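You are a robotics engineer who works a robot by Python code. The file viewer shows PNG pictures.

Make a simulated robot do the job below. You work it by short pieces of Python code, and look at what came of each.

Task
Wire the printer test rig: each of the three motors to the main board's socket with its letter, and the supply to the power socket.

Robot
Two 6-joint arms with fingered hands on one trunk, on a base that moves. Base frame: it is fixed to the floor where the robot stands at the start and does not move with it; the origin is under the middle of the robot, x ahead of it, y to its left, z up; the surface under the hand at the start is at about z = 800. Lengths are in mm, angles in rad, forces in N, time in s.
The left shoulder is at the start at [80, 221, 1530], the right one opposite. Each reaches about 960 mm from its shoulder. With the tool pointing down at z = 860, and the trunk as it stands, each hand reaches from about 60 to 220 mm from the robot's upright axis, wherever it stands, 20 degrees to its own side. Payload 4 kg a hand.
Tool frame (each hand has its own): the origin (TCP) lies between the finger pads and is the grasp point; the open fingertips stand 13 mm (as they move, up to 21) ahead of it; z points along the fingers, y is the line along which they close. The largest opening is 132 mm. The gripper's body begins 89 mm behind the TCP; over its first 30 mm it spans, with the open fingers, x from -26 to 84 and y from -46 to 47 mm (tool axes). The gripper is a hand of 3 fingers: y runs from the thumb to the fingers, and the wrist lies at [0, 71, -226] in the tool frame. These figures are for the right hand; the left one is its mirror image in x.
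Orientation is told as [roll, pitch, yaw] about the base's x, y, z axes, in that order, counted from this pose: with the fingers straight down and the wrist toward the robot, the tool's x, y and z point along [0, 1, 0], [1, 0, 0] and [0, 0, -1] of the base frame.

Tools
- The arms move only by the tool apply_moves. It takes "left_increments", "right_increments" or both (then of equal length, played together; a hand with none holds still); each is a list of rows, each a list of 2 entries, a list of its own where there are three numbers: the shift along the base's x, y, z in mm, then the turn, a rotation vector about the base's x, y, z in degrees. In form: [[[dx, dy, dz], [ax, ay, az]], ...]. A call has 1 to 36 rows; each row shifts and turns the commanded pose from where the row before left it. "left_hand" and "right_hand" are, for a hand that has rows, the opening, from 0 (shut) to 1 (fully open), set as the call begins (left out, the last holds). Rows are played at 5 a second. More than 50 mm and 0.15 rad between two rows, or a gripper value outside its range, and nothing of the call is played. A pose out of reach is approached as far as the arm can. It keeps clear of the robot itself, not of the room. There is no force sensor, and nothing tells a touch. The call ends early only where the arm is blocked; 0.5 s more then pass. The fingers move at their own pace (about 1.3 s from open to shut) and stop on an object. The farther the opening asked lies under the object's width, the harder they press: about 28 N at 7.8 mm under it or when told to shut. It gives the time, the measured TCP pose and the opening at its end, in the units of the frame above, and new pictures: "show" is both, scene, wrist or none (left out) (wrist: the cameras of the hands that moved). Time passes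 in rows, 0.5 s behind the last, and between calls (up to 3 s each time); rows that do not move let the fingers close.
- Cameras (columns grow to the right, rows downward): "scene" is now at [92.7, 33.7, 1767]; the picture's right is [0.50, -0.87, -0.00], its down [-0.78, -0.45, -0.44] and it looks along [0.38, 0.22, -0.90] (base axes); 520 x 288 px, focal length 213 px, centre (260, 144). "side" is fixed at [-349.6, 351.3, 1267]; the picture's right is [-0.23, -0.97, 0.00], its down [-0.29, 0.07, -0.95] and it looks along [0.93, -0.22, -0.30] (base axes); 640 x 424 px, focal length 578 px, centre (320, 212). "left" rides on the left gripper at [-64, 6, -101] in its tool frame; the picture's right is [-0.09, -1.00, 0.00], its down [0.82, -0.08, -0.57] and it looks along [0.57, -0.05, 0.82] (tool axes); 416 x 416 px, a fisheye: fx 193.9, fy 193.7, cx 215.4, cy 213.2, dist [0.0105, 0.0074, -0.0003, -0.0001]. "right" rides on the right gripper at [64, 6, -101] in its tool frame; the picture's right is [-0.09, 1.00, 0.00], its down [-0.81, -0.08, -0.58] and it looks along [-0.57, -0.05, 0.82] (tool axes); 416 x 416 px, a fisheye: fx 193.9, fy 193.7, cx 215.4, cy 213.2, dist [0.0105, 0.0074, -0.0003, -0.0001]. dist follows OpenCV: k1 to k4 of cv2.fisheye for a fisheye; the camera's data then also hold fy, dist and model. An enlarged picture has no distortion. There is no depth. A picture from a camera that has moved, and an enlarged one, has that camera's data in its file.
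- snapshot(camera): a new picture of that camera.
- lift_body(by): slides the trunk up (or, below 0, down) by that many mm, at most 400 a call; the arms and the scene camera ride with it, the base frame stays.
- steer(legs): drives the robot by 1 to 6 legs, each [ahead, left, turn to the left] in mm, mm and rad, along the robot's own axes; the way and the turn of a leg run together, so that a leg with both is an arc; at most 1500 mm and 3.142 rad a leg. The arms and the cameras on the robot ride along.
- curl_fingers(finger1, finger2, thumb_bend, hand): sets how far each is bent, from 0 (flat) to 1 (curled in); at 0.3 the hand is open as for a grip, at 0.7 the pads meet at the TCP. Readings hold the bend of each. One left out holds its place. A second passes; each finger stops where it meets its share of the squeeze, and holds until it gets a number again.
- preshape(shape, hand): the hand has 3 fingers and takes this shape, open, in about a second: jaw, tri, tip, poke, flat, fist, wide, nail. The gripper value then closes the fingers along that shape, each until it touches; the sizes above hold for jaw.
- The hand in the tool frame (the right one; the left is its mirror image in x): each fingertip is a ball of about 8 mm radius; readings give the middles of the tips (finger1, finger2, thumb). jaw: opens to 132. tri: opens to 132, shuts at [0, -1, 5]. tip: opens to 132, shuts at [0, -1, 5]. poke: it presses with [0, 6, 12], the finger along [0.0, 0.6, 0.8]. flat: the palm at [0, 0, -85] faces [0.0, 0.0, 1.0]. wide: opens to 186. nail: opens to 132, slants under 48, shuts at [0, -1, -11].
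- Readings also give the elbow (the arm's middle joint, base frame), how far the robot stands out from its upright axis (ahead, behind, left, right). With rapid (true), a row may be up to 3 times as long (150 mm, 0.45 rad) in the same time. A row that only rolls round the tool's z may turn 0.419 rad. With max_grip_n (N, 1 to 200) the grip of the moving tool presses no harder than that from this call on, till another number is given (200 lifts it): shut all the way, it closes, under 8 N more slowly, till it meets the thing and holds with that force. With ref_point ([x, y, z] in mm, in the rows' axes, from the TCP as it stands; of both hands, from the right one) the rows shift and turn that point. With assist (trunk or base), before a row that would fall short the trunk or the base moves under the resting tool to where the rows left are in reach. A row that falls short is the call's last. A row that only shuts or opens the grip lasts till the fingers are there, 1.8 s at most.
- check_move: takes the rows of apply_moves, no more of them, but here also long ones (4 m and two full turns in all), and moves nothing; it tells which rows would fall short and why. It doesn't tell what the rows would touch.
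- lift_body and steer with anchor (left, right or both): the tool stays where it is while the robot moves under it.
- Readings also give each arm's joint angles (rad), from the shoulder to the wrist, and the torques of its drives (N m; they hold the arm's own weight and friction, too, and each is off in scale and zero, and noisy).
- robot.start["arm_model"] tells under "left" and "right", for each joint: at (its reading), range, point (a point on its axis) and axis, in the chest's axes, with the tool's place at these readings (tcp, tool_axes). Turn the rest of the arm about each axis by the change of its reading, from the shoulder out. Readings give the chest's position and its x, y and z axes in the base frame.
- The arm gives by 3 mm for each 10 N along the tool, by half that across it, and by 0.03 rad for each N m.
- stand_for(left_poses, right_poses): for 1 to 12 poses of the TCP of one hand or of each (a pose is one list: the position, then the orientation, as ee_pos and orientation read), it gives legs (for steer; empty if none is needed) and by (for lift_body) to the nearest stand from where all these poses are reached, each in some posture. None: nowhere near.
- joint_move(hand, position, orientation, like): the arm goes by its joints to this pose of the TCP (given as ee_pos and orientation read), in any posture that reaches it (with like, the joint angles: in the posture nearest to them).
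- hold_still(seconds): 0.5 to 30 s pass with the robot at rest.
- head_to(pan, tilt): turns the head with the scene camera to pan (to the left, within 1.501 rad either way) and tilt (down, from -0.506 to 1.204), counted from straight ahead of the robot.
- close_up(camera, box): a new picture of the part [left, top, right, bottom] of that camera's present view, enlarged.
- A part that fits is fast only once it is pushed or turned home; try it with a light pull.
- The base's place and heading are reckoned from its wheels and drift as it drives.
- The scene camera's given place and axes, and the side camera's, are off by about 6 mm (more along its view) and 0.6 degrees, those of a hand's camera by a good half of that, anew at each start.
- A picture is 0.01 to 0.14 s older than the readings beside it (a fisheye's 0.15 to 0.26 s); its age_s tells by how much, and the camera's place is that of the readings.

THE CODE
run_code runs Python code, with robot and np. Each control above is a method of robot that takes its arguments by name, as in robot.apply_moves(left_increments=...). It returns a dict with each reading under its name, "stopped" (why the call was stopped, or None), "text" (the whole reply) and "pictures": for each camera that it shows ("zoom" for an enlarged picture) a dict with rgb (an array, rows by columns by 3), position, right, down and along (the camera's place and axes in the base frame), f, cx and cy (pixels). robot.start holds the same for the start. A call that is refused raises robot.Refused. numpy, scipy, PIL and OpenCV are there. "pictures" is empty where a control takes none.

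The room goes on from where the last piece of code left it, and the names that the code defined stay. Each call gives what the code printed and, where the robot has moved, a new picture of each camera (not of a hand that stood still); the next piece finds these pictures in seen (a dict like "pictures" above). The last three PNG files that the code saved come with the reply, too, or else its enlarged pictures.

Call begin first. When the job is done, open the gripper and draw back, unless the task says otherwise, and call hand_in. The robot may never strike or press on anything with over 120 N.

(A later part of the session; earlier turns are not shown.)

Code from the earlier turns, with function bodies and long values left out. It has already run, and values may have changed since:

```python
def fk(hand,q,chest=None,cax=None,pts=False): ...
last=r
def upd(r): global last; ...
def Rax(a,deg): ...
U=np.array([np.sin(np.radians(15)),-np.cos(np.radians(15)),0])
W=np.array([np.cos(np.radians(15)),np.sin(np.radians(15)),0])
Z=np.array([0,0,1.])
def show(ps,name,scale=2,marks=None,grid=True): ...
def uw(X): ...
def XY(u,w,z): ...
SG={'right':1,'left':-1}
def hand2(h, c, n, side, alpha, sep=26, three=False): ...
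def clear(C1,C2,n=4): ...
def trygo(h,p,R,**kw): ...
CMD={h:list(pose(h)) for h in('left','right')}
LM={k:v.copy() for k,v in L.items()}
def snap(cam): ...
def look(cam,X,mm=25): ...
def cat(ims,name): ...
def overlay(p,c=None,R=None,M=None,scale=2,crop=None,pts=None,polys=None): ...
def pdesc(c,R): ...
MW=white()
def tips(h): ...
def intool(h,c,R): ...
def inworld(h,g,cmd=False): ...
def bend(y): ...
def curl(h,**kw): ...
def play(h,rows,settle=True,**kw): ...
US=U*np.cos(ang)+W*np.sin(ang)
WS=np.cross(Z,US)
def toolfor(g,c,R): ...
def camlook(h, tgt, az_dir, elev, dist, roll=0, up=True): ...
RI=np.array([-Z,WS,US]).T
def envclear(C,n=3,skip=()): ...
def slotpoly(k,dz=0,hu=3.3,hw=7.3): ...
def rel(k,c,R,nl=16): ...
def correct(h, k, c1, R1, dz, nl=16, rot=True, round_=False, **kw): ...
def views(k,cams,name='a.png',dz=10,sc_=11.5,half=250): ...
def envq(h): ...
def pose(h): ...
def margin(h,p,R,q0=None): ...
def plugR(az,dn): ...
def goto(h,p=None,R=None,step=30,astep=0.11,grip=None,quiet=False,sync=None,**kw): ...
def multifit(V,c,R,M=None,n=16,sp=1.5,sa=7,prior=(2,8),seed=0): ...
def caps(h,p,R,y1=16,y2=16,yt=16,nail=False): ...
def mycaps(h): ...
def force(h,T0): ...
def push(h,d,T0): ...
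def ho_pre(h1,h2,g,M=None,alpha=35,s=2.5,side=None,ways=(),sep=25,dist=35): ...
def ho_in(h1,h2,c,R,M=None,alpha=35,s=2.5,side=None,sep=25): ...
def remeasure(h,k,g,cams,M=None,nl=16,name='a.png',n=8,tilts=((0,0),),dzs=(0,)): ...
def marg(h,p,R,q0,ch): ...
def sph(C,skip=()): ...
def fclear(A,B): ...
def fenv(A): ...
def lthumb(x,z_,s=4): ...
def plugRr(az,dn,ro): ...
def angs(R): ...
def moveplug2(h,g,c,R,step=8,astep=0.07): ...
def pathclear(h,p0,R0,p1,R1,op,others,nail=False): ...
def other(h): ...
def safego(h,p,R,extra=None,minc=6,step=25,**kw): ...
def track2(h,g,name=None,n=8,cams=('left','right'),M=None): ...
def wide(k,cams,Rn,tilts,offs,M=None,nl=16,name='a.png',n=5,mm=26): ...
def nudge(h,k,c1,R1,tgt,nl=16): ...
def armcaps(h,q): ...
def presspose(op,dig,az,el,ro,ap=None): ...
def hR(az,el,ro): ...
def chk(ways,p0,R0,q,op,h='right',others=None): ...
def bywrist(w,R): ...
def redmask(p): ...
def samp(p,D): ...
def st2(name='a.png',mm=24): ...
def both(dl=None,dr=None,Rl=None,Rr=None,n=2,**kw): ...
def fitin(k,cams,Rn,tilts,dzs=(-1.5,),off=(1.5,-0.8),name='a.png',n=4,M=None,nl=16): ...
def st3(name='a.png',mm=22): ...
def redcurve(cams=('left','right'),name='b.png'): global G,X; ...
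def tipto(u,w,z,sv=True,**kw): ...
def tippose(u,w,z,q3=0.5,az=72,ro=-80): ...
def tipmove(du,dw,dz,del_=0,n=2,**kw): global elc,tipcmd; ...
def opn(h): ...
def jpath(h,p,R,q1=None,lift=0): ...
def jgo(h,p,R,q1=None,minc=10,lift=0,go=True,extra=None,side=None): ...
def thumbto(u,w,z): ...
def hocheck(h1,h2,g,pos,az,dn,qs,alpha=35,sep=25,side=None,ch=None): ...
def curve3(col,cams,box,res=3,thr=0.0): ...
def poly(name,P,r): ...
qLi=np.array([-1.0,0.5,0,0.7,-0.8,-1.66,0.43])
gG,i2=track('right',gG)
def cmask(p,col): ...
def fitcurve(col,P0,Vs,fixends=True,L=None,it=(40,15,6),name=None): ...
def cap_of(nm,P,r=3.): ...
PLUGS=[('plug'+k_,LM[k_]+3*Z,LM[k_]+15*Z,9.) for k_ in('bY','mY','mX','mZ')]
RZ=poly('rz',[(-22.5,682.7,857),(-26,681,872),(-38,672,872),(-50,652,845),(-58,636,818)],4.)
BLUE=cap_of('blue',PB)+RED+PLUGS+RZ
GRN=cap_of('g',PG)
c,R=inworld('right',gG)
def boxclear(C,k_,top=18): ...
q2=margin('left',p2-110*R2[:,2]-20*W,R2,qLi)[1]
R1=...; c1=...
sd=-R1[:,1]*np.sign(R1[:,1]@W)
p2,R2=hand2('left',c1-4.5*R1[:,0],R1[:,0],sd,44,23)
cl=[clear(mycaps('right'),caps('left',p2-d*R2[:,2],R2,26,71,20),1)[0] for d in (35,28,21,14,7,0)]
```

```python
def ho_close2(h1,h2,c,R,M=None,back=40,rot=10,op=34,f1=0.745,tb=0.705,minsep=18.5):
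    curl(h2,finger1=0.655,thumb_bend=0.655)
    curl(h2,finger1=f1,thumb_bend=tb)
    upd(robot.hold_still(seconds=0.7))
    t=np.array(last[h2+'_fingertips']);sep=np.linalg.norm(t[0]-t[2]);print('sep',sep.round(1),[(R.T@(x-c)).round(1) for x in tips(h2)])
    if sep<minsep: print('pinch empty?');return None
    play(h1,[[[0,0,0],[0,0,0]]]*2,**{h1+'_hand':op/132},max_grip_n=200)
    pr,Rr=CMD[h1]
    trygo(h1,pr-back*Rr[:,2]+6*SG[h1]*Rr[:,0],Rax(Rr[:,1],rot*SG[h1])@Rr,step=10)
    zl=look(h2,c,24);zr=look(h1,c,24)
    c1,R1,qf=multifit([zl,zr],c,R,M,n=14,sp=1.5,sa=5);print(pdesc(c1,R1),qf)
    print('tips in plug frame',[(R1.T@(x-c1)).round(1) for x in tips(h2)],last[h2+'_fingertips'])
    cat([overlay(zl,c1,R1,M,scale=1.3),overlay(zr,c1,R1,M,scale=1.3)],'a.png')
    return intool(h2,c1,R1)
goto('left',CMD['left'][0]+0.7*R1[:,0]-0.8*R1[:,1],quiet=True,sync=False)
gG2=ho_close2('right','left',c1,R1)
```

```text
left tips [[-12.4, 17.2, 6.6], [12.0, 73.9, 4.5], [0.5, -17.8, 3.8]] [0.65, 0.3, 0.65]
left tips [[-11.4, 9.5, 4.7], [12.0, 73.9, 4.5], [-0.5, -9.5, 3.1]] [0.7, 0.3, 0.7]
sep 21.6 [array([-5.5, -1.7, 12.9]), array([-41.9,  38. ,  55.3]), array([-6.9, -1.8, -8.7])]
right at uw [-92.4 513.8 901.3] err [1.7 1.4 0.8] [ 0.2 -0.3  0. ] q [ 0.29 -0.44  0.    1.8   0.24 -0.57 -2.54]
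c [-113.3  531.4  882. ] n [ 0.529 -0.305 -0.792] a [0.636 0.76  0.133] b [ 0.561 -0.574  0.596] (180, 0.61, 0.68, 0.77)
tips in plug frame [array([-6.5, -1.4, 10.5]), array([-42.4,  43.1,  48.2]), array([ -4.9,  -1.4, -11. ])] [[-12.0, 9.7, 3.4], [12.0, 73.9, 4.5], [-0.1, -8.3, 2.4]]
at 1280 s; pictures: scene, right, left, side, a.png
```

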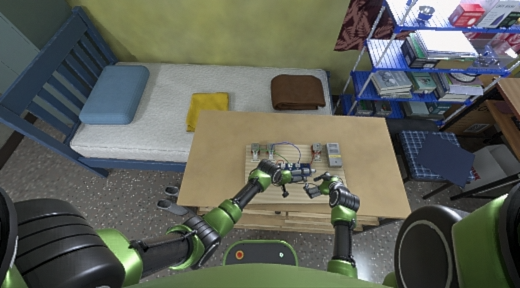

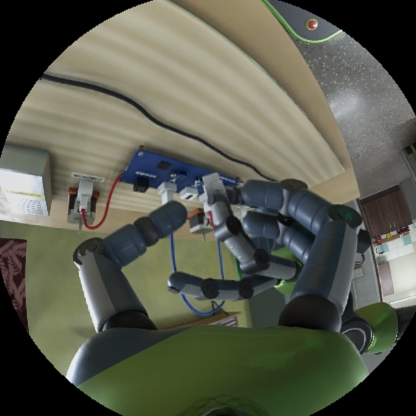

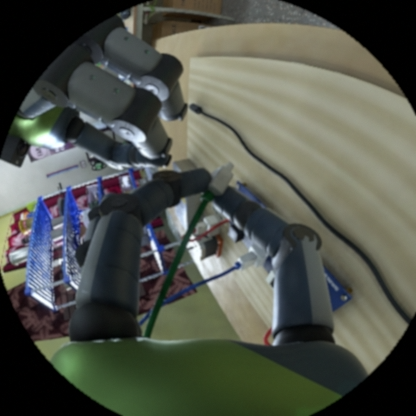

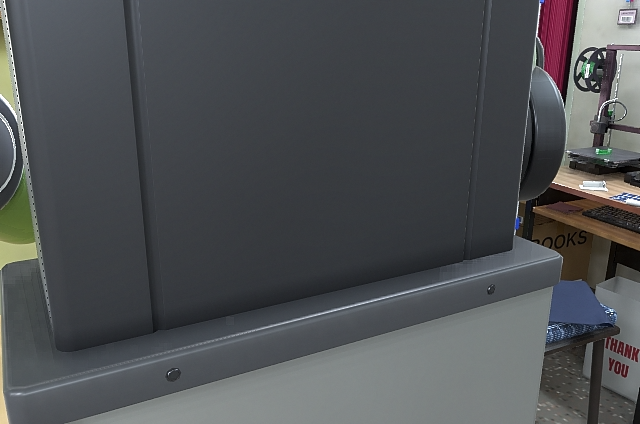

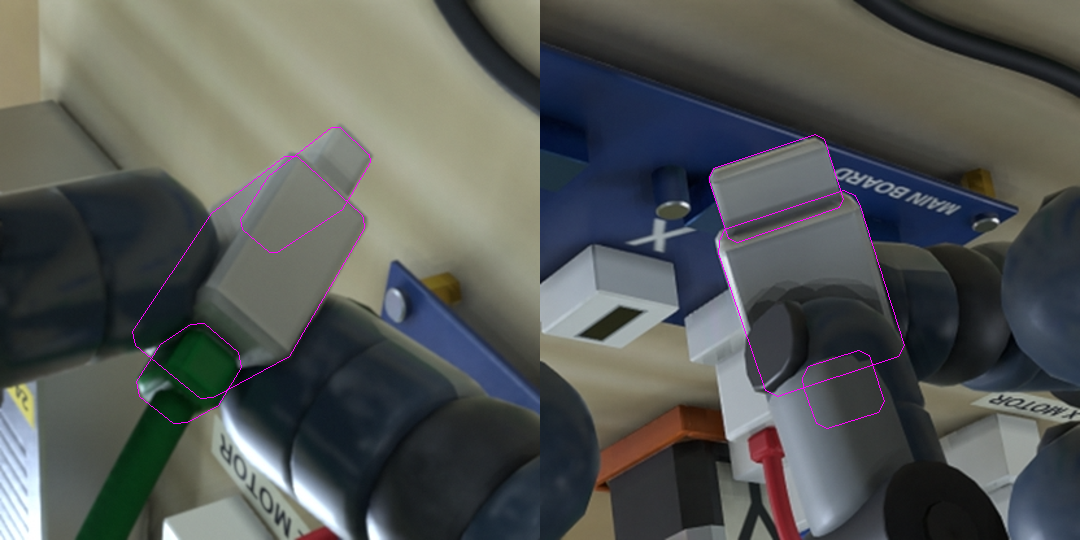

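```python
k='bX';b=LM[k]
print('alpha',np.degrees(np.arccos(gG2[1][2,0])).round())
pI,RIn=toolfor(gG2,b+9*Z,RI);chL=np.array(last['chest position'])-[0,0,85]
m,qI=marg('left',pI,RIn,qLi,chL);print(m,qI.round(2),marg('left',pI+40*Z,RIn,qI,chL)[0])
C=caps('left',pI,RIn,9.5,18,8.5);print(clear(C,BLUE,3),envclear(C,2))
def armcaps2(h,q,ch):
    P=fk(h,q,chest=ch,pts=True)[2];return [('ua',P[1],P[3],65.),('fa',P[3],P[5],52.),('w',P[5],P[6],52.)]
def obs2(h,tgt,azs,els,dists,rolls,other,block,ch,q0s,op=(30,30,30),top=8,minv=3):
    out=[];SO=sph(other);SBk=sph(block);SC=sph(BLUE)
    for az in azs:
      for el in els:
        e=np.radians(el);d=Rax(Z,az)@U*np.cos(e)+Z*np.sin(e)
        vis=fclear(sph([('r',tgt+14*d,tgt+200*d,0.)]),SBk)
        if vis<minv: continue
        for ds in dists:
          for ro in rolls:
            p,R=camlook(h,tgt,Rax(Z,az)@U,el,ds,ro);A=sph(caps(h,p,R,*op));ec=fenv(A);hc=fclear(A,SO);cc=fclear(A,SC)
            if ec<12 or hc<12 or cc<12: continue
            m,q=max((marg(h,p,R,q0,ch) for q0 in q0s),key=lambda t:t[0])
            if m<0.1 or q[1]<-0.4: continue
            AR=sph(armcaps2(h,q,ch));ac=fclear(AR,SO)
            if ac<10 or fclear(AR,SC)<15: continue
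            out.append((-ds/50+min(m,.4)*3+min(vis,8)/4-abs(np.sin(np.radians(az)))*1.5,(az,el,ds,ro),m,round(vis),round(ec),round(hc),round(cc),round(ac),p,R,q))
    out.sort(key=lambda t:-t[0])
    for o in out[:top]: print(o[1:8],uw(o[8]).round(),o[10].round(1))
    return out
C1=caps('left',pI+9*Z,RIn,9.5,18,8.5)
O=obs2('right',b+2*Z,range(-50,61,10),(10,15,22,30),(190,230,270),(-30,0,30,60),C+C1+armcaps2('left',qI,chL),C1+PLUGS+RZ+[('bP',LM['bP']-8*Z,LM['bP']-6*Z,9.)],chL,[np.array([0.4,0.06,0,1.6,0.43,-1.4,-2.7]),np.array([0.3,0.4,0,1.2,0,-1.5,-1.9])])
```

```text
alpha 37.0
0.34 [-0.86  0.43  0.    1.01 -0.43 -1.67  0.04] 0.22
[(0.1, 'f11', 'blue19'), (0.1, 'f11', 'blue20'), (1.8, 't1', 'plugbZ')] [(1.2, 't2', 'socks'), (2.7, 'f12', 'socks')]
((60, 30, 190, -30), 0.34, 10, 24, 26, 25, 37) [-133.  687.  866.] [ 0.2  0.6  0.   0.6 -2.1  1.7 -1.7]
((-30, 22, 230, 30), 0.49, 9, 23, 27, 40, 59) [-74. 577. 872.] [ 0.4 -0.   0.   1.7  0.3 -1.3 -2.5]
((-30, 22, 230, 60), 0.42, 9, 16, 29, 46, 73) [-75. 575. 874.] [ 0.4  0.1  0.   1.4  0.3 -1.6 -2.2]
((-40, 22, 230, 60), 0.45, 10, 17, 13, 58, 77) [-86. 561. 874.] [ 0.4  0.   0.   1.5  0.4 -1.6 -2.1]
((-30, 30, 230, 30), 0.59, 6, 35, 22, 46, 35) [-79. 580. 886.] [ 0.3 -0.   0.   1.7  0.1 -1.4 -2.4]
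((-30, 30, 230, 60), 0.33, 6, 31, 22, 44, 53) [-81. 579. 888.] [ 0.3  0.2  0.   1.5  0.2 -1.7 -2.1]
((-20, 30, 230, 30), 0.41, 5, 31, 31, 27, 37) [-71. 595. 886.] [ 0.3  0.1  0.   1.6  0.2 -1.4 -2.6]
((-30, 15, 270, 60), 0.42, 9, 21, 58, 70, 115) [-38. 554. 871.] [ 0.6  0.1  0.   1.3  0.5 -1.6 -2.4]
at 1280 s; pictures: none, as the robot has not moved
```

```python
CMD['right']=list(pose('right'))
pO,RO=camlook('right',b+2*Z,Rax(Z,-28)@U,24,340,30)
ok=safego('right',CMD['right'][0]+XY(35,8,12),Rax(CMD['right'][1][:,1],8)@CMD['right'][1],minc=1)
curl('right',finger1=bend(30),finger2=bend(30),thumb_bend=bend(30))
ok=jgo('right',pO,RO,[0.5,0,0,1.6,0.4,-1.3,-2.5],lift=10)
if ok:
    curl('left',finger2=bend(19))
    upd(robot.lift_body(by=-80,anchor='both'));upd(robot.hold_still(seconds=0.5))
    for h in('left','right'): CMD[h]=list(pose(h))
    pm,Rm=toolfor(gG2,XY(-150,585,885),plugR(-15,72))
    if safego('left',pm,Rm,step=8,astep=0.06): gG2,ims=track2('left',gG2,'b.png')
show([snap('left'),snap('right')],'a.png',1.5)
```

```text
clear 90.2 [11.4, 99.0]
right tips [[12.9, 28.1, 4.3], [-12.1, 29.0, 4.3], [0.1, -32.0, 3.4]] [0.58, 0.58, 0.56]
jgo 18 env/hand/cables/arm [ 76.  18. 108. 116.] margin 0.18 q [ 0.61 -0.01  0.    1.54  0.37 -1.29 -2.83]
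right at [ 17.9 533.5 920.6] [ 0.61 -0.01  0.    1.56  0.37 -1.3  -2.83]
left tips [[-12.0, 6.6, 2.1], [12.2, 28.3, 10.0], [-0.5, -11.0, 4.8]] [0.71, 0.57, 0.69]
  clear 43.3 [93.7, 17.4]
[-150.   586.8  882.8] (336, 68, -10) (125, 0.52, 0.81, 0.78) [-7.7 -3.4 10.5] turned [-2. -4. -3.] [[-12.0, 6.6, 2.1], [12.2, 28.3, 10.0], [-0.5, -11.0, 4.8]]
at 1296 s; pictures: scene, right, left, side, b.png, a.png
```

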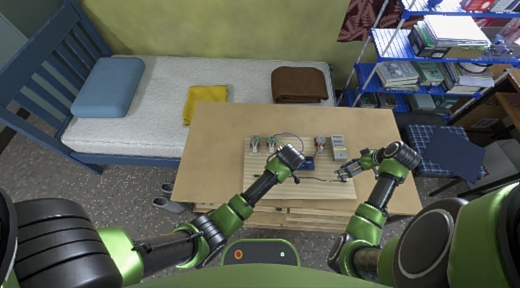

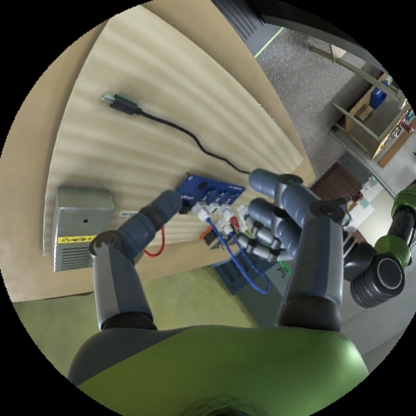

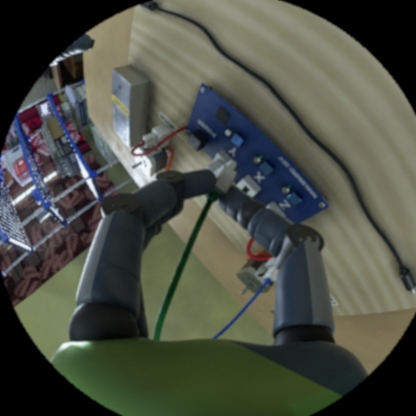

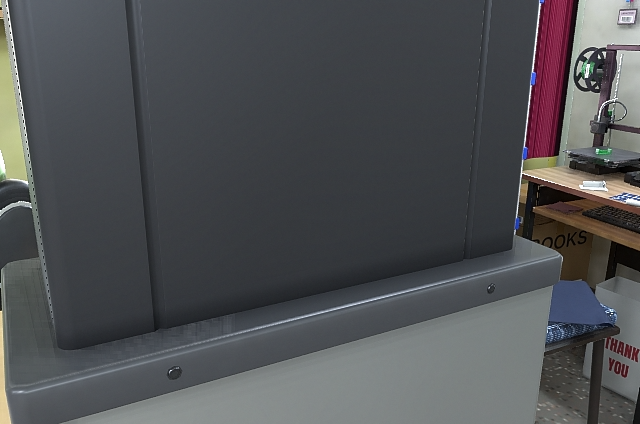

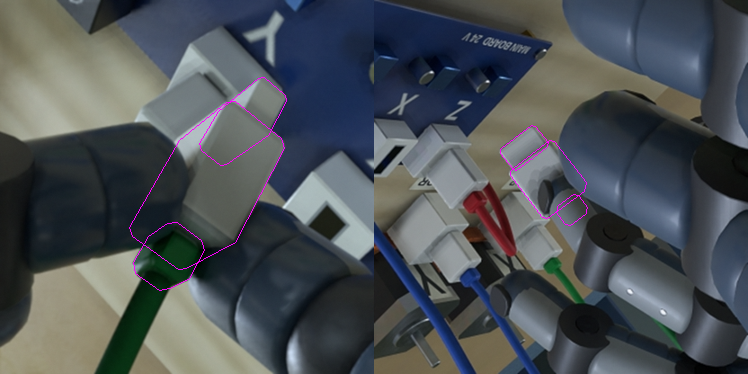

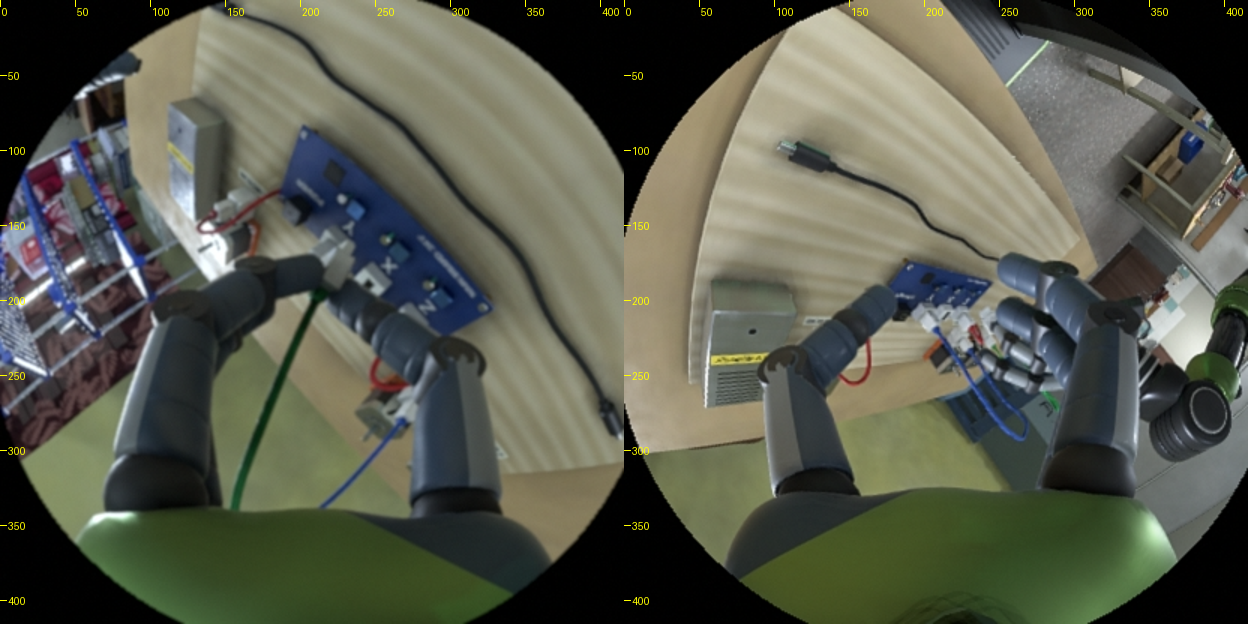

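```python
print(last['left_fingertips'])
pm,Rm=toolfor(gG2,b+(16+14)*Z-14*WS-2*US,RI)
if safego('left',pm,Rm,step=6,astep=0.05,minc=3):
    pO,RO=camlook('right',b+4*Z,Rax(Z,-28)@U,22,245,30);safego('right',pO,RO,minc=10)
    gG2,ims=track2('left',gG2,'b.png')
    pm,Rm=toolfor(gG2,b+(16+6)*Z,RI);print(clear(caps('left',pm,Rm,*opn('left')[0]),BLUE,3))
show([snap('left'),snap('right')],'a.png',1.5)
```

```text
[[-12.0, 6.6, 2.1], [12.2, 28.3, 10.0], [-0.5, -11.0, 4.8]]
UNSAFE [-166.  617.  876.] 25.0 [99.0, 1.6]
at 1296 s; pictures: a.png
```

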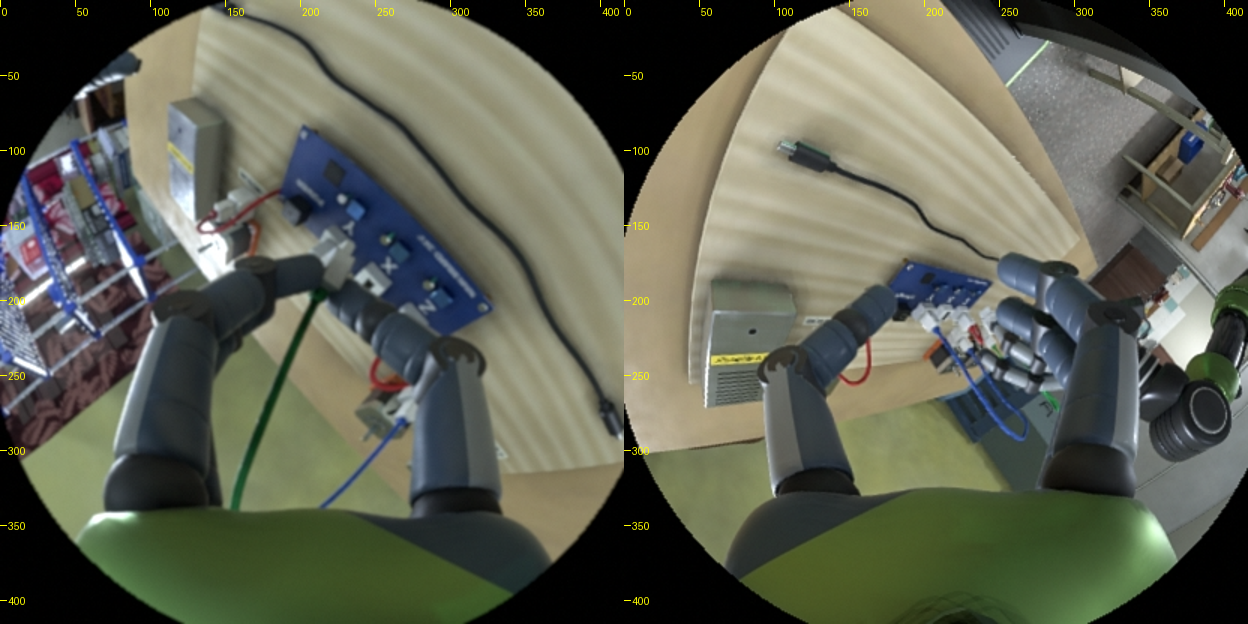

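```python
curl('left',finger2=bend(15));upd(robot.hold_still(seconds=0.7));print(last['left_fingertips'])
gG2,ims=track2('left',gG2,'b.png');print('alpha',np.degrees(np.arccos(gG2[1][2,0])).round())
for off in [(-2,-14,14),(0,0,6),(0,0,-7)]:
    pm,Rm=toolfor(gG2,b+16*Z+XY(*off),RI);print(off,clear(caps('left',pm,Rm,*opn('left')[0]),BLUE,4),margin('left',pm,Rm)[0])
```

```text
left tips [[-12.5, 6.7, 3.0], [12.4, 17.1, 4.8], [-0.3, -9.9, 6.1]] [0.71, 0.65, 0.7]
[[-12.5, 6.7, 3.0], [12.4, 17.1, 4.8], [-0.3, -9.9, 6.1]]
[-148.4  587.   882.7] (340, 62, 0) (119, 0.55, 0.76, 0.74) [-8.3 -2.3 11.5] turned [ 6. -6.  1.] [[-12.5, 6.7, 3.0], [12.4, 17.1, 4.8], [-0.3, -9.9, 6.1]]
alpha 38.0
(-2, -14, 14) [(3.1, 'f21', 'blue17'), (3.6, 'f20', 'blue16'), (3.6, 'f21', 'blue16'), (3.8, 'f21', 'blue18')] 0.19
(0, 0, 6) [(-7.4, 'f20', 'blue17'), (-6.7, 'f21', 'blue17'), (-5.3, 'f20', 'blue16'), (-4.6, 'f21', 'blue16')] 0.25
(0, 0, -7) [(-7.2, 'f20', 'blue18'), (-6.5, 'f21', 'blue18'), (-6.3, 'f20', 'blue17'), (-5.6, 'f21', 'blue17')] 0.3
at 1298 s; pictures: scene, side, b.png
```

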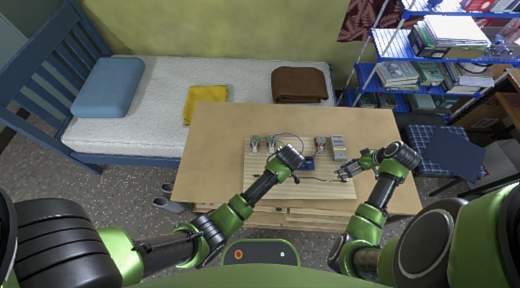

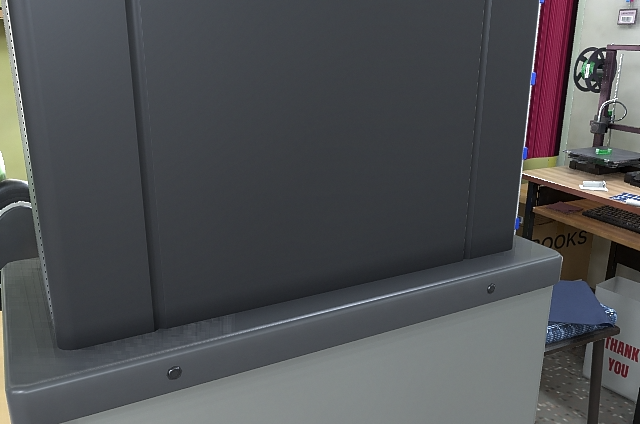

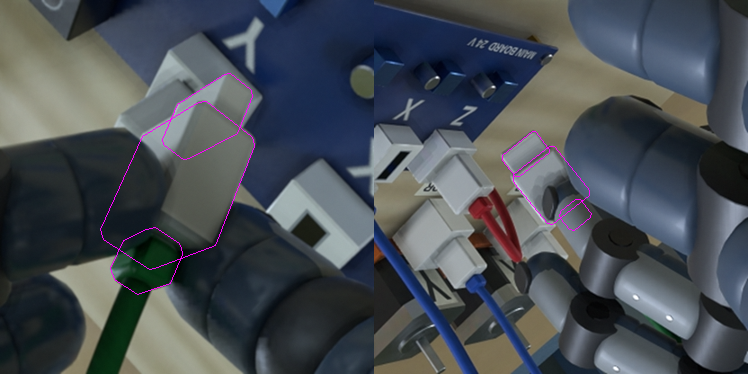

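```python
pm,Rm=toolfor(gG2,b+(16+14)*Z-15*WS-5*US,RI)
if safego('left',pm,Rm,step=6,astep=0.05,minc=2):
    pO,RO=camlook('right',b+4*Z,Rax(Z,-28)@U,22,245,30);safego('right',pO,RO,minc=10)
    c_,R_=inworld('left',gG2);V=[look(cam,c_,24) for cam in('left','right')];best=[]
    for tu,tw in [(0,0),(6,0),(-6,0),(0,6),(0,-6)]:
        best.append(multifit(V,c_,Rax(WS,-tu)@Rax(US,tw)@R_,MW,n=6,sp=1.2,sa=4))
    c1,R1,qf=max(best,key=lambda r:r[2][-1]);print(rel(k,c1,R1),qf);gG2=intool('left',c1,R1);print('alpha',np.degrees(np.arccos(gG2[1][2,0])).round(),[(R1.T@(x-c1)).round(1) for x in tips('left')])
    cat([overlay(v,c1,R1,MW,scale=1.4,polys=[slotpoly(k)]) for v in V],'b.png')
show([snap('left'),snap('right')],'a.png',1.5)
```

```text
clear 24.9 [84.9, 6.2]
  clear 32.0 [35.3, 45.7]
tip du -4.95 dw -14.50 dz 14.06 | tilt u -0.2 w -1.9 yaw 1.3 (142, 0.55, 0.68, 0.69)
alpha 40.0 [array([-8. , -3.4, 11.4]), array([-23. ,  16.7,   5.3]), array([ -6.4,  -2.4, -10.6])]
at 1303 s; pictures: scene, right, left, side, b.png, a.png
```

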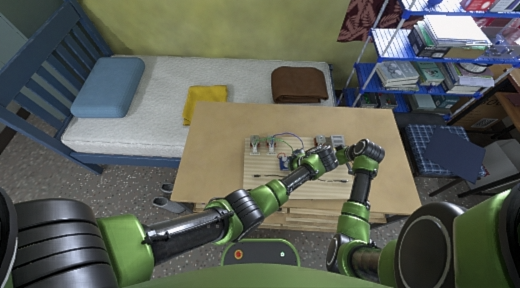

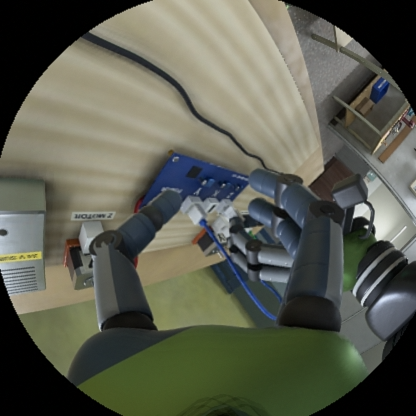

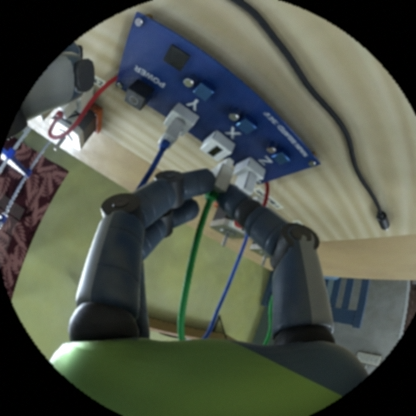

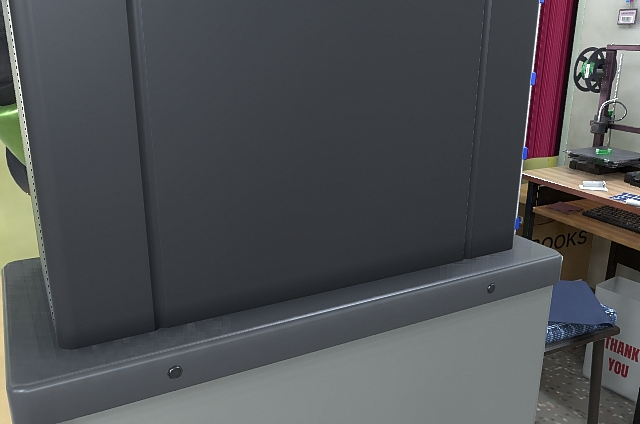

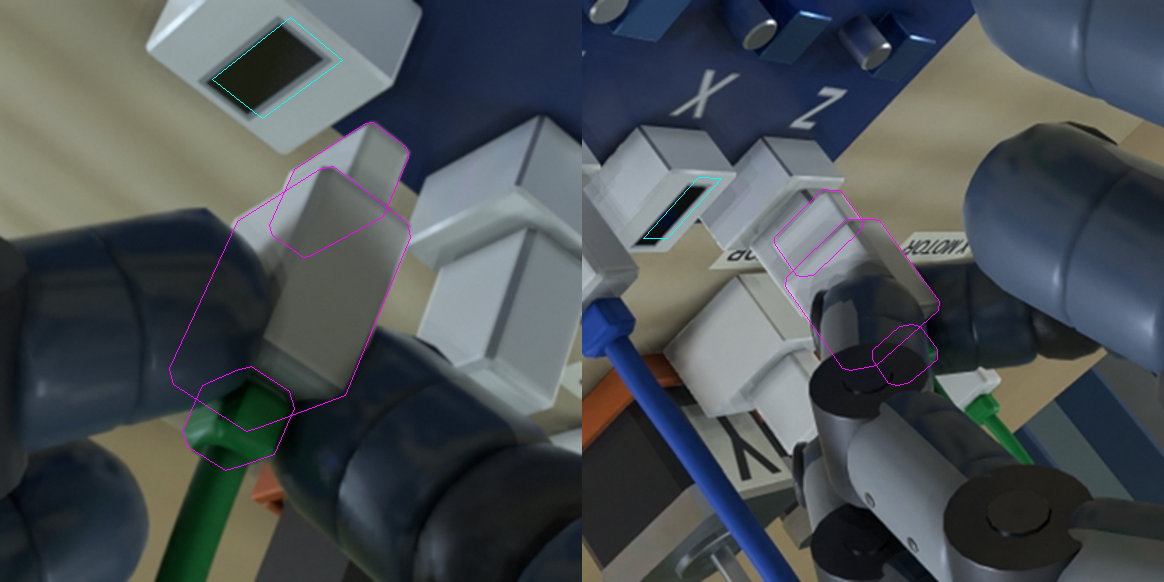

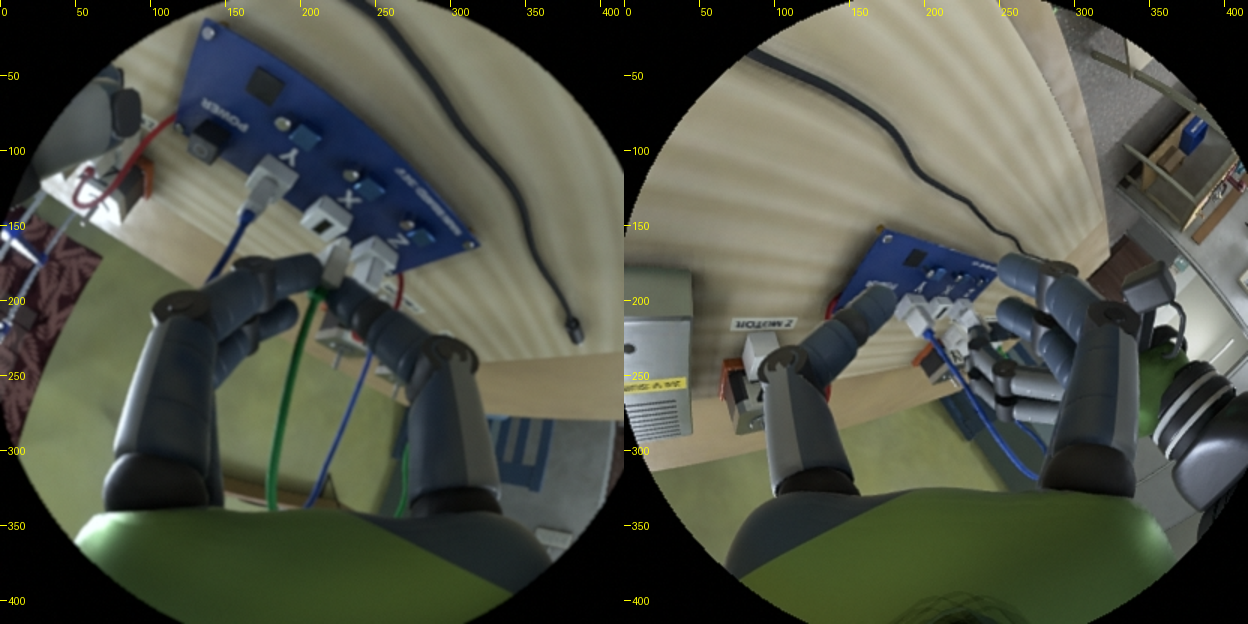

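```python
nudge('left',k,c1,R1,(-5,0,12));c1,R1=inworld('left',gG2)
correct('left',k,c1,R1,5,step=2,astep=0.03,sync=False)
c1,R1=remeasure('left',k,gG2,['left','right']);gG2=intool('left',c1,R1)
views('bY',['left','right'],'b.png',dz=14,sc_=8,half=250)
```

```text
align left 33 shift [-0. -0. -0.] bias 1.61 med 0.13
   align right 52 shift [-0.   -0.01 -0.  ] bias 0.57 med 0.43
bX tip du -0.53 dw -2.43 dz 4.93 | tilt u -1.9 w 2.5 yaw -1.4 (157, 0.46, 0.84, 0.7) in tool [-8.6 -3.2  9.5]
  tips [array([-7.3, -0.5, 11.8]), array([-21.1,  20.1,   4.7]), array([ -4.8,  -0. , -10.1])] [[-11.9, 8.6, 3.0], [12.4, 17.1, 4.8], [-0.3, -9.9, 6.1]]
at 1308 s; pictures: scene, left, side, a.png, b.png
```

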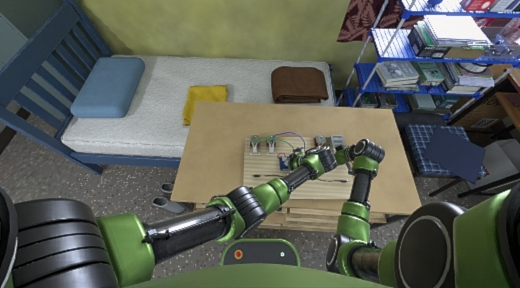

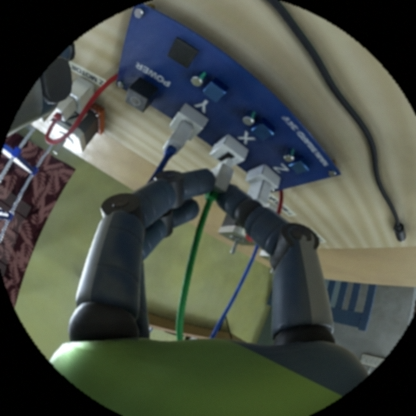

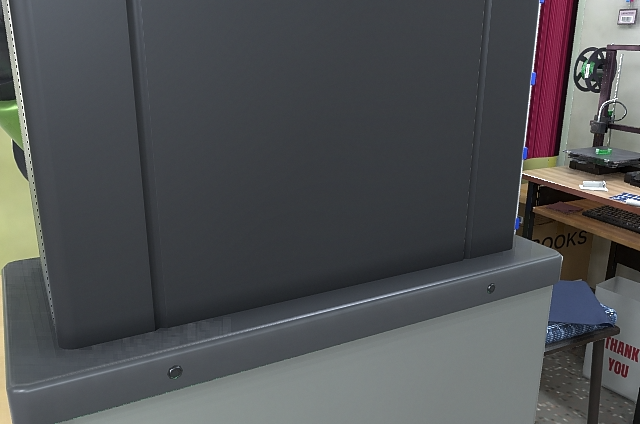

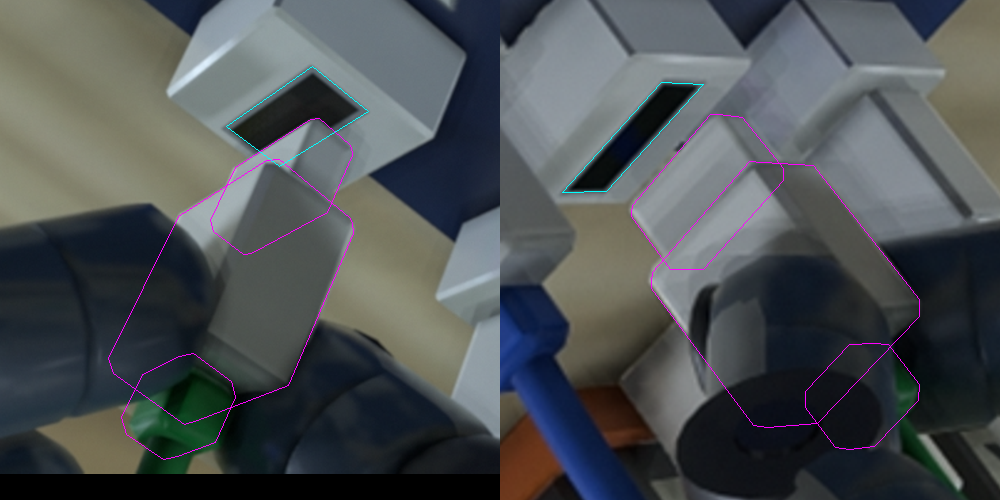

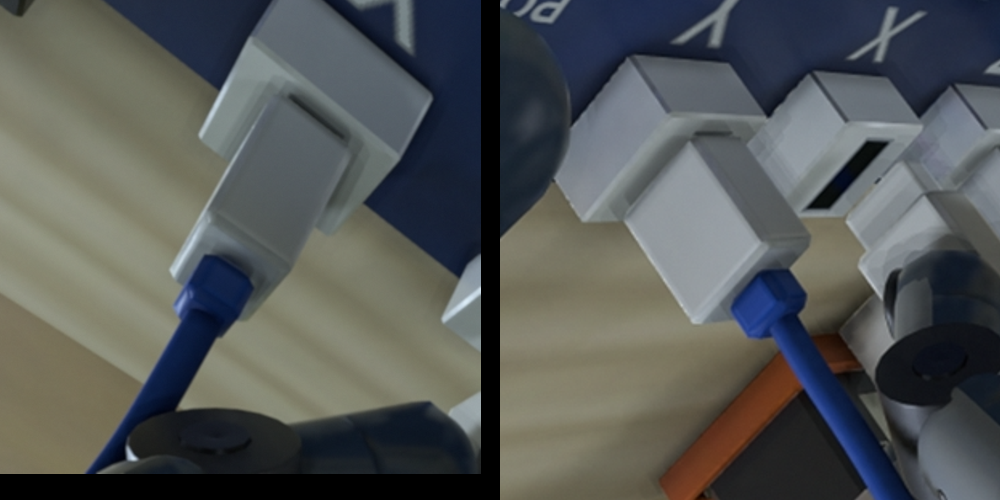

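```python
correct('left',k,c1,R1,3.5,step=2,astep=0.03,sync=False)
c1,R1=remeasure('left',k,gG2,['left','right'],name='b.png');gG2=intool('left',c1,R1)
nudge('left',k,c1,R1,(0,0,1.6))
c1,R1=remeasure('left',k,gG2,['left','right']);gG2=intool('left',c1,R1)
```

```text
align left 38 shift [ 0. -0. -0.] bias 1.78 med 0.13
   align right 52 shift [-0.01 -0.01  0.01] bias 0.61 med 0.42
bX tip du 0.46 dw 0.86 dz 3.32 | tilt u 0.1 w 0.2 yaw 0.9 (164, 0.49, 0.79, 0.71) in tool [-9.6 -3.  10.1]
  tips [array([-8.2, -0.4, 11.1]), array([-22.1,  20.2,   4.4]), array([ -5.8,   0.3, -10.8])] [[-11.9, 8.6, 3.0], [12.4, 17.1, 4.8], [-0.3, -9.9, 6.1]]
   align left 31 shift [ 0.15 -0.09 -0.18] bias -0.11 med 0.2
   align right 38 shift [-0.01 -0.02 -0.01] bias 0.15 med 0.15
bX tip du 0.19 dw -0.73 dz 1.70 | tilt u 2.0 w -1.2 yaw 0.2 (153, 0.7, 0.83, 0.77) in tool [-9.7 -4.5 11.4]
  tips [array([-9.3, -0.6, 12.7]), array([-24. ,  19.6,   6.1]), array([-7.7, -0.1, -9.3])] [[-11.9, 8.6, 3.0], [12.4, 17.1, 4.8], [-0.3, -9.9, 6.1]]
at 1310 s; pictures: scene, left, side, b.png, a.png
```

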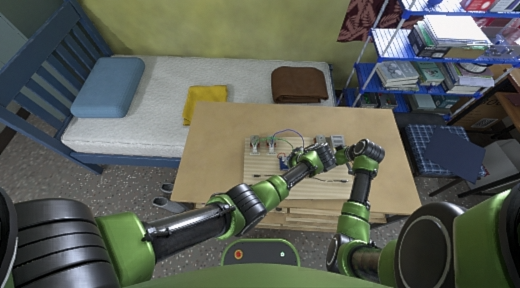

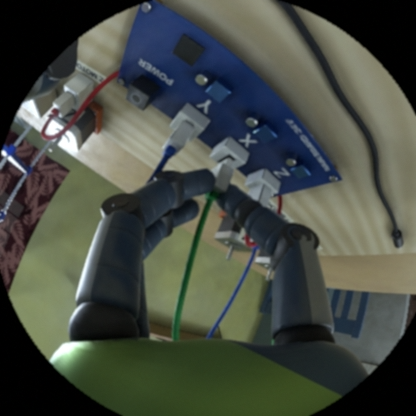

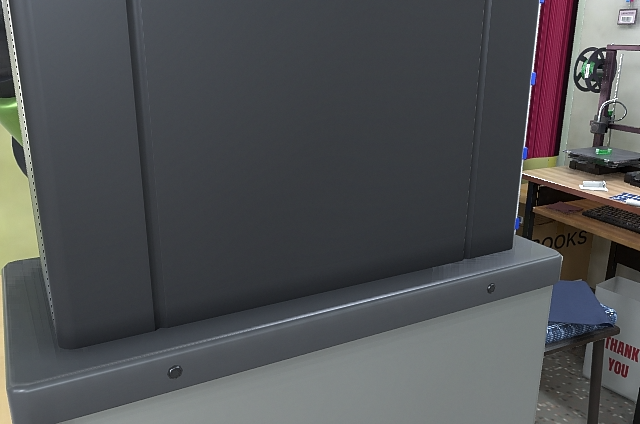

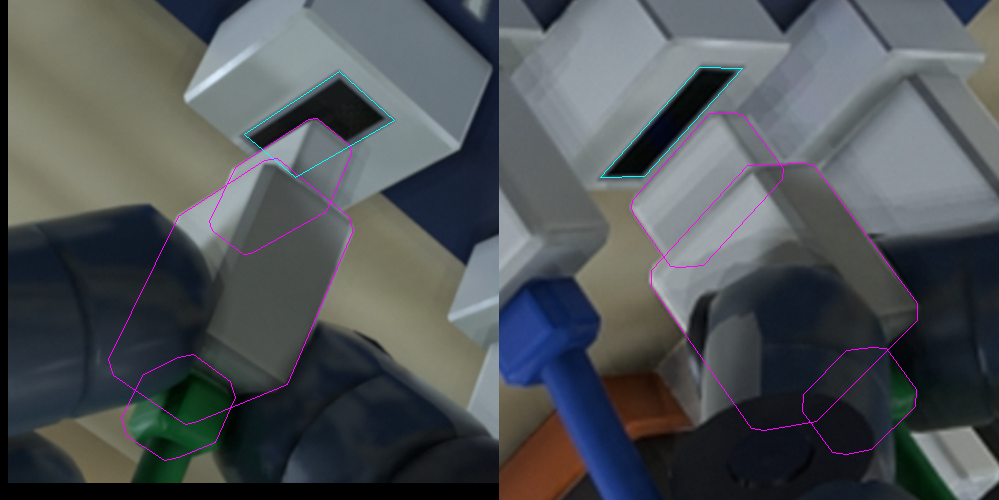

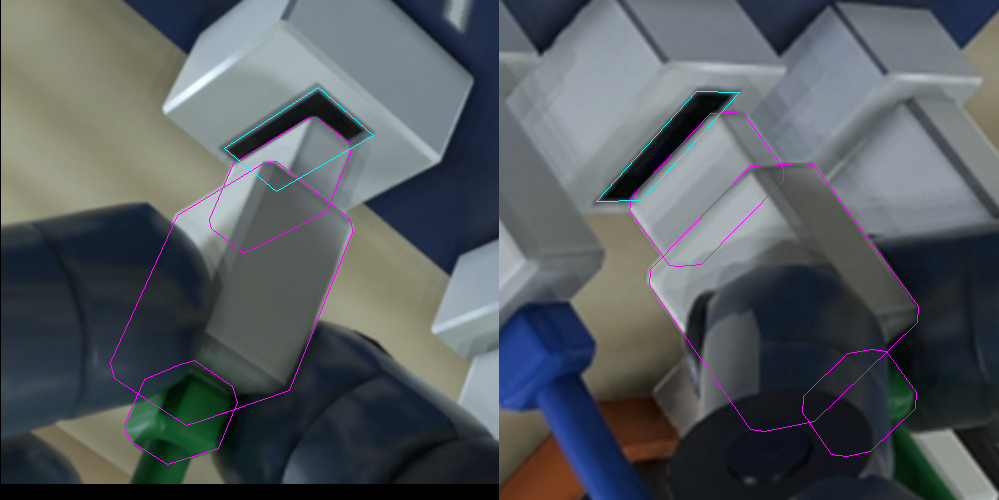

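```python
goto('left',CMD['left'][0]+0.55*WS-0.15*US-0.6*Z,quiet=True,sync=False)
T0=envq('left');push('left',2.5,T0);views(k,['left','right'],'b.png')
push('left',2,T0);views(k,['left','right'],'a.png');print([uw(x-b).round(1) for x in tips('left')])
```

```text
push 2.5 z 861.6 lag [-0.3  0.6  0.9] F 2.7 [-11.9, 8.6, 3.0] [-0.3, -9.9, 6.1]
  push 2 z 861.1 lag [0.5 0.8 2.3] F 2.3 [-11.9, 8.6, 3.0] [-0.1, -9.7, 5.0]
[array([11.5, -0.1, 22.7]), array([ 4.4, 20.4, 36.7]), array([-10.3,  -0.1,  21.2])]
at 1314 s; pictures: scene, left, side, b.png, a.png
```

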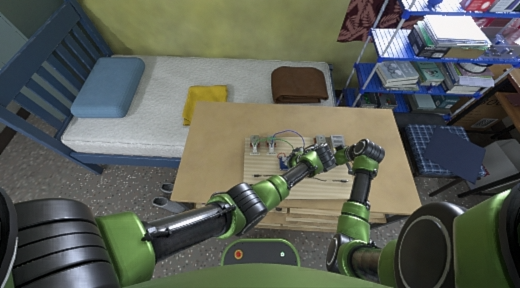

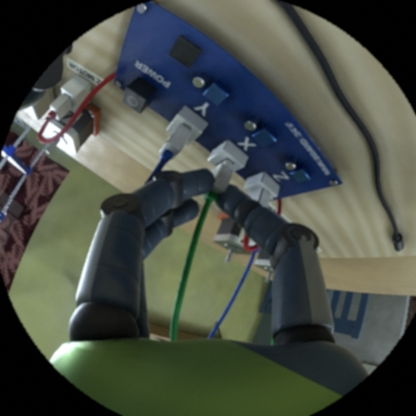

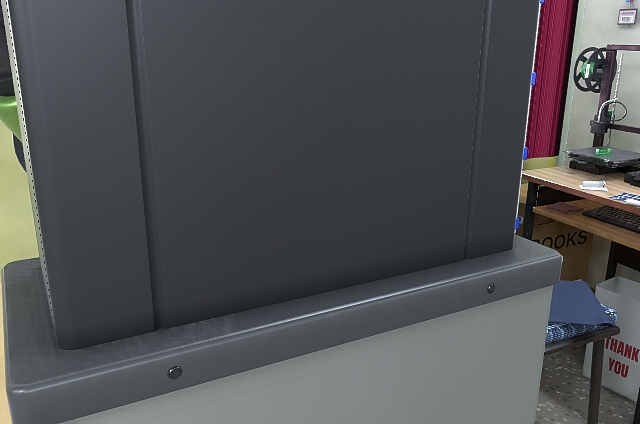

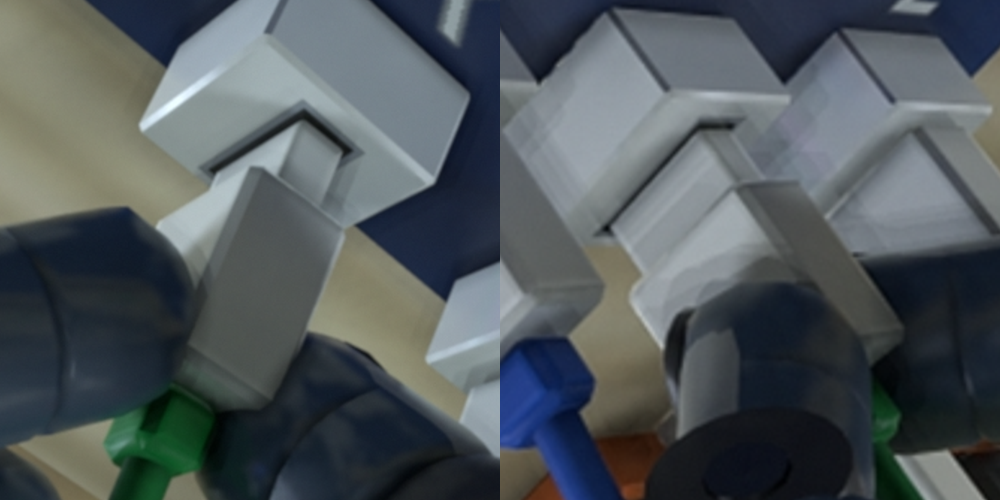

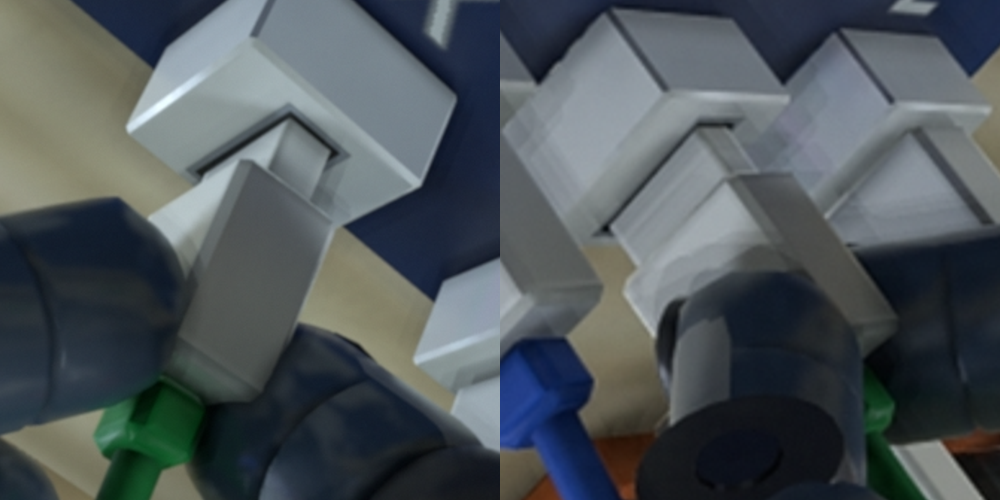

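```python
push('left',2.5,T0);views(k,['left','right'],'b.png');print([uw(x-b).round(1) for x in tips('left')])
push('left',2,T0);views(k,['left','right'],'a.png');print([uw(x-b).round(1) for x in tips('left')])
```

```text
left at uw [-164.7  631.5  859.4] err [ 0.3 -0.2  3.2] [ 0.1 -0.1 -0. ] q [-0.91  0.54  0.    0.81 -0.49 -1.72  0.18]
  push 2.5 z 859.4 lag [ 0.3 -0.2  3.2] F 4.8 [-11.7, 6.8, 2.2] [-0.4, -11.2, 4.1]
[array([ 9.7, -2.3, 21.2]), array([ 4.2, 19.5, 34.9]), array([-11.5,  -2.6,  19.7])]
left at uw [-164.5  631.4  859.2] err [ 0.5 -0.3  5. ] [ 0.1 -0.2 -0. ] q [-0.91  0.54  0.    0.81 -0.49 -1.72  0.18]
  push 2 z 859.2 lag [ 0.5 -0.3  5. ] F 7.0 [-11.7, 6.8, 2.2] [-0.4, -11.2, 4.1]
[array([ 9.9, -2.4, 21. ]), array([ 4.4, 19.4, 34.7]), array([-11.4,  -2.6,  19.5])]
at 1316 s; pictures: scene, side, b.png, a.png
```

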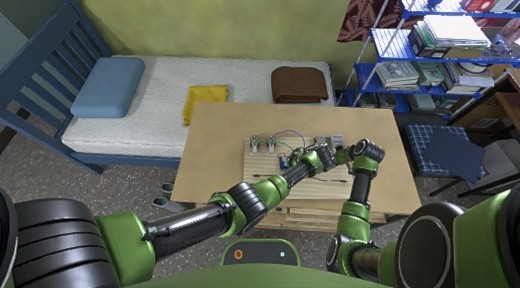

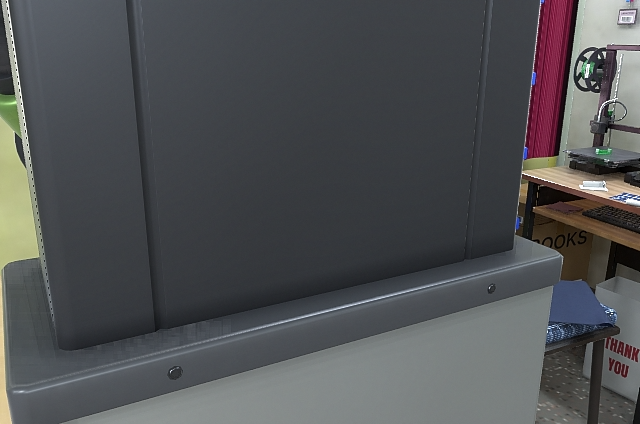

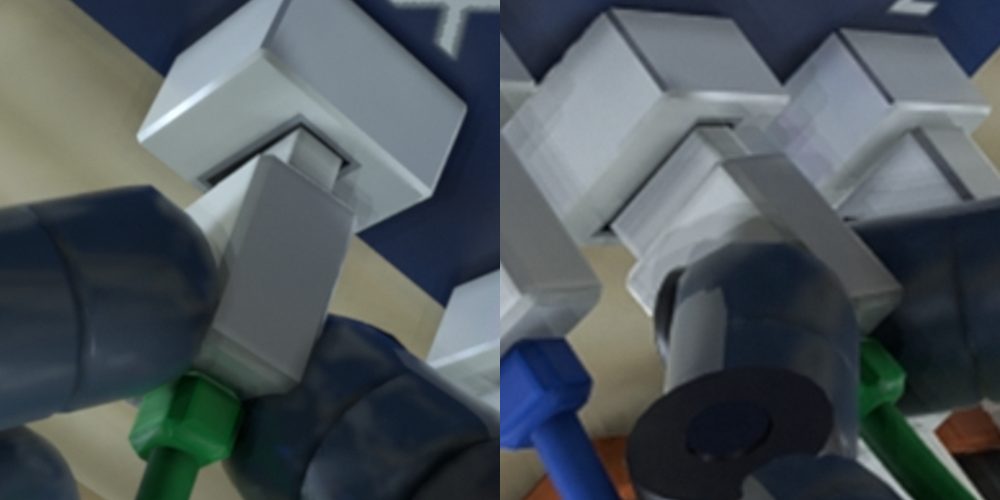

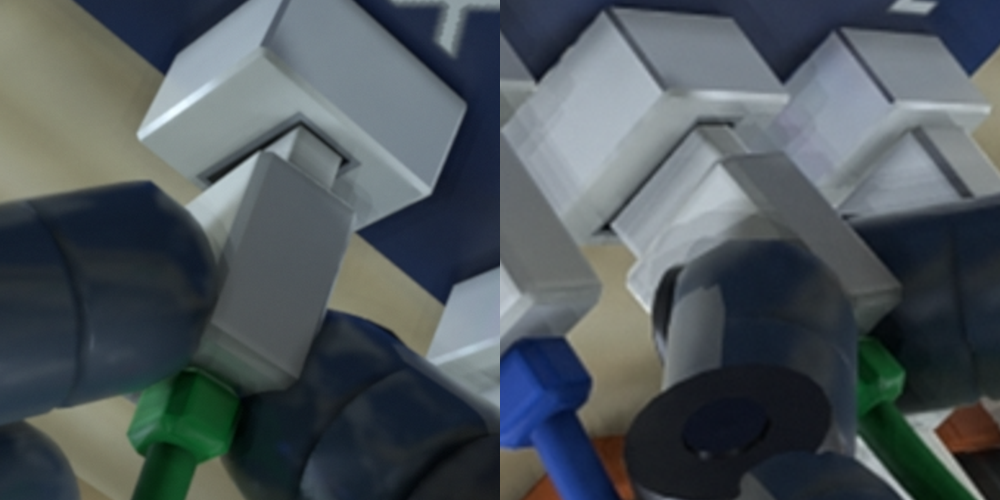

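```python
goto('left',CMD['left'][0]+2.0*WS+0.7*US-0.3*Z,step=0.7,quiet=True,sync=False)
views(k,['left','right'],'b.png');print([uw(x-b).round(1) for x in tips('left')],force('left',T0),last['left_fingertips'])
```

```text
left at uw [-164.2  634.1  857.3] err [0.1 0.4 3.3] [-0.   0.  -0.2] q [-0.91  0.55  0.    0.8  -0.49 -1.72  0.18]
[array([10.2,  0.2, 19.1]), array([ 4.7, 22. , 32.8]), array([-11. ,  -0. ,  17.5])] 6.9 [[-11.7, 6.8, 2.2], [12.4, 17.1, 4.8], [-0.4, -11.2, 4.1]]
at 1318 s; pictures: scene, side, b.png
```

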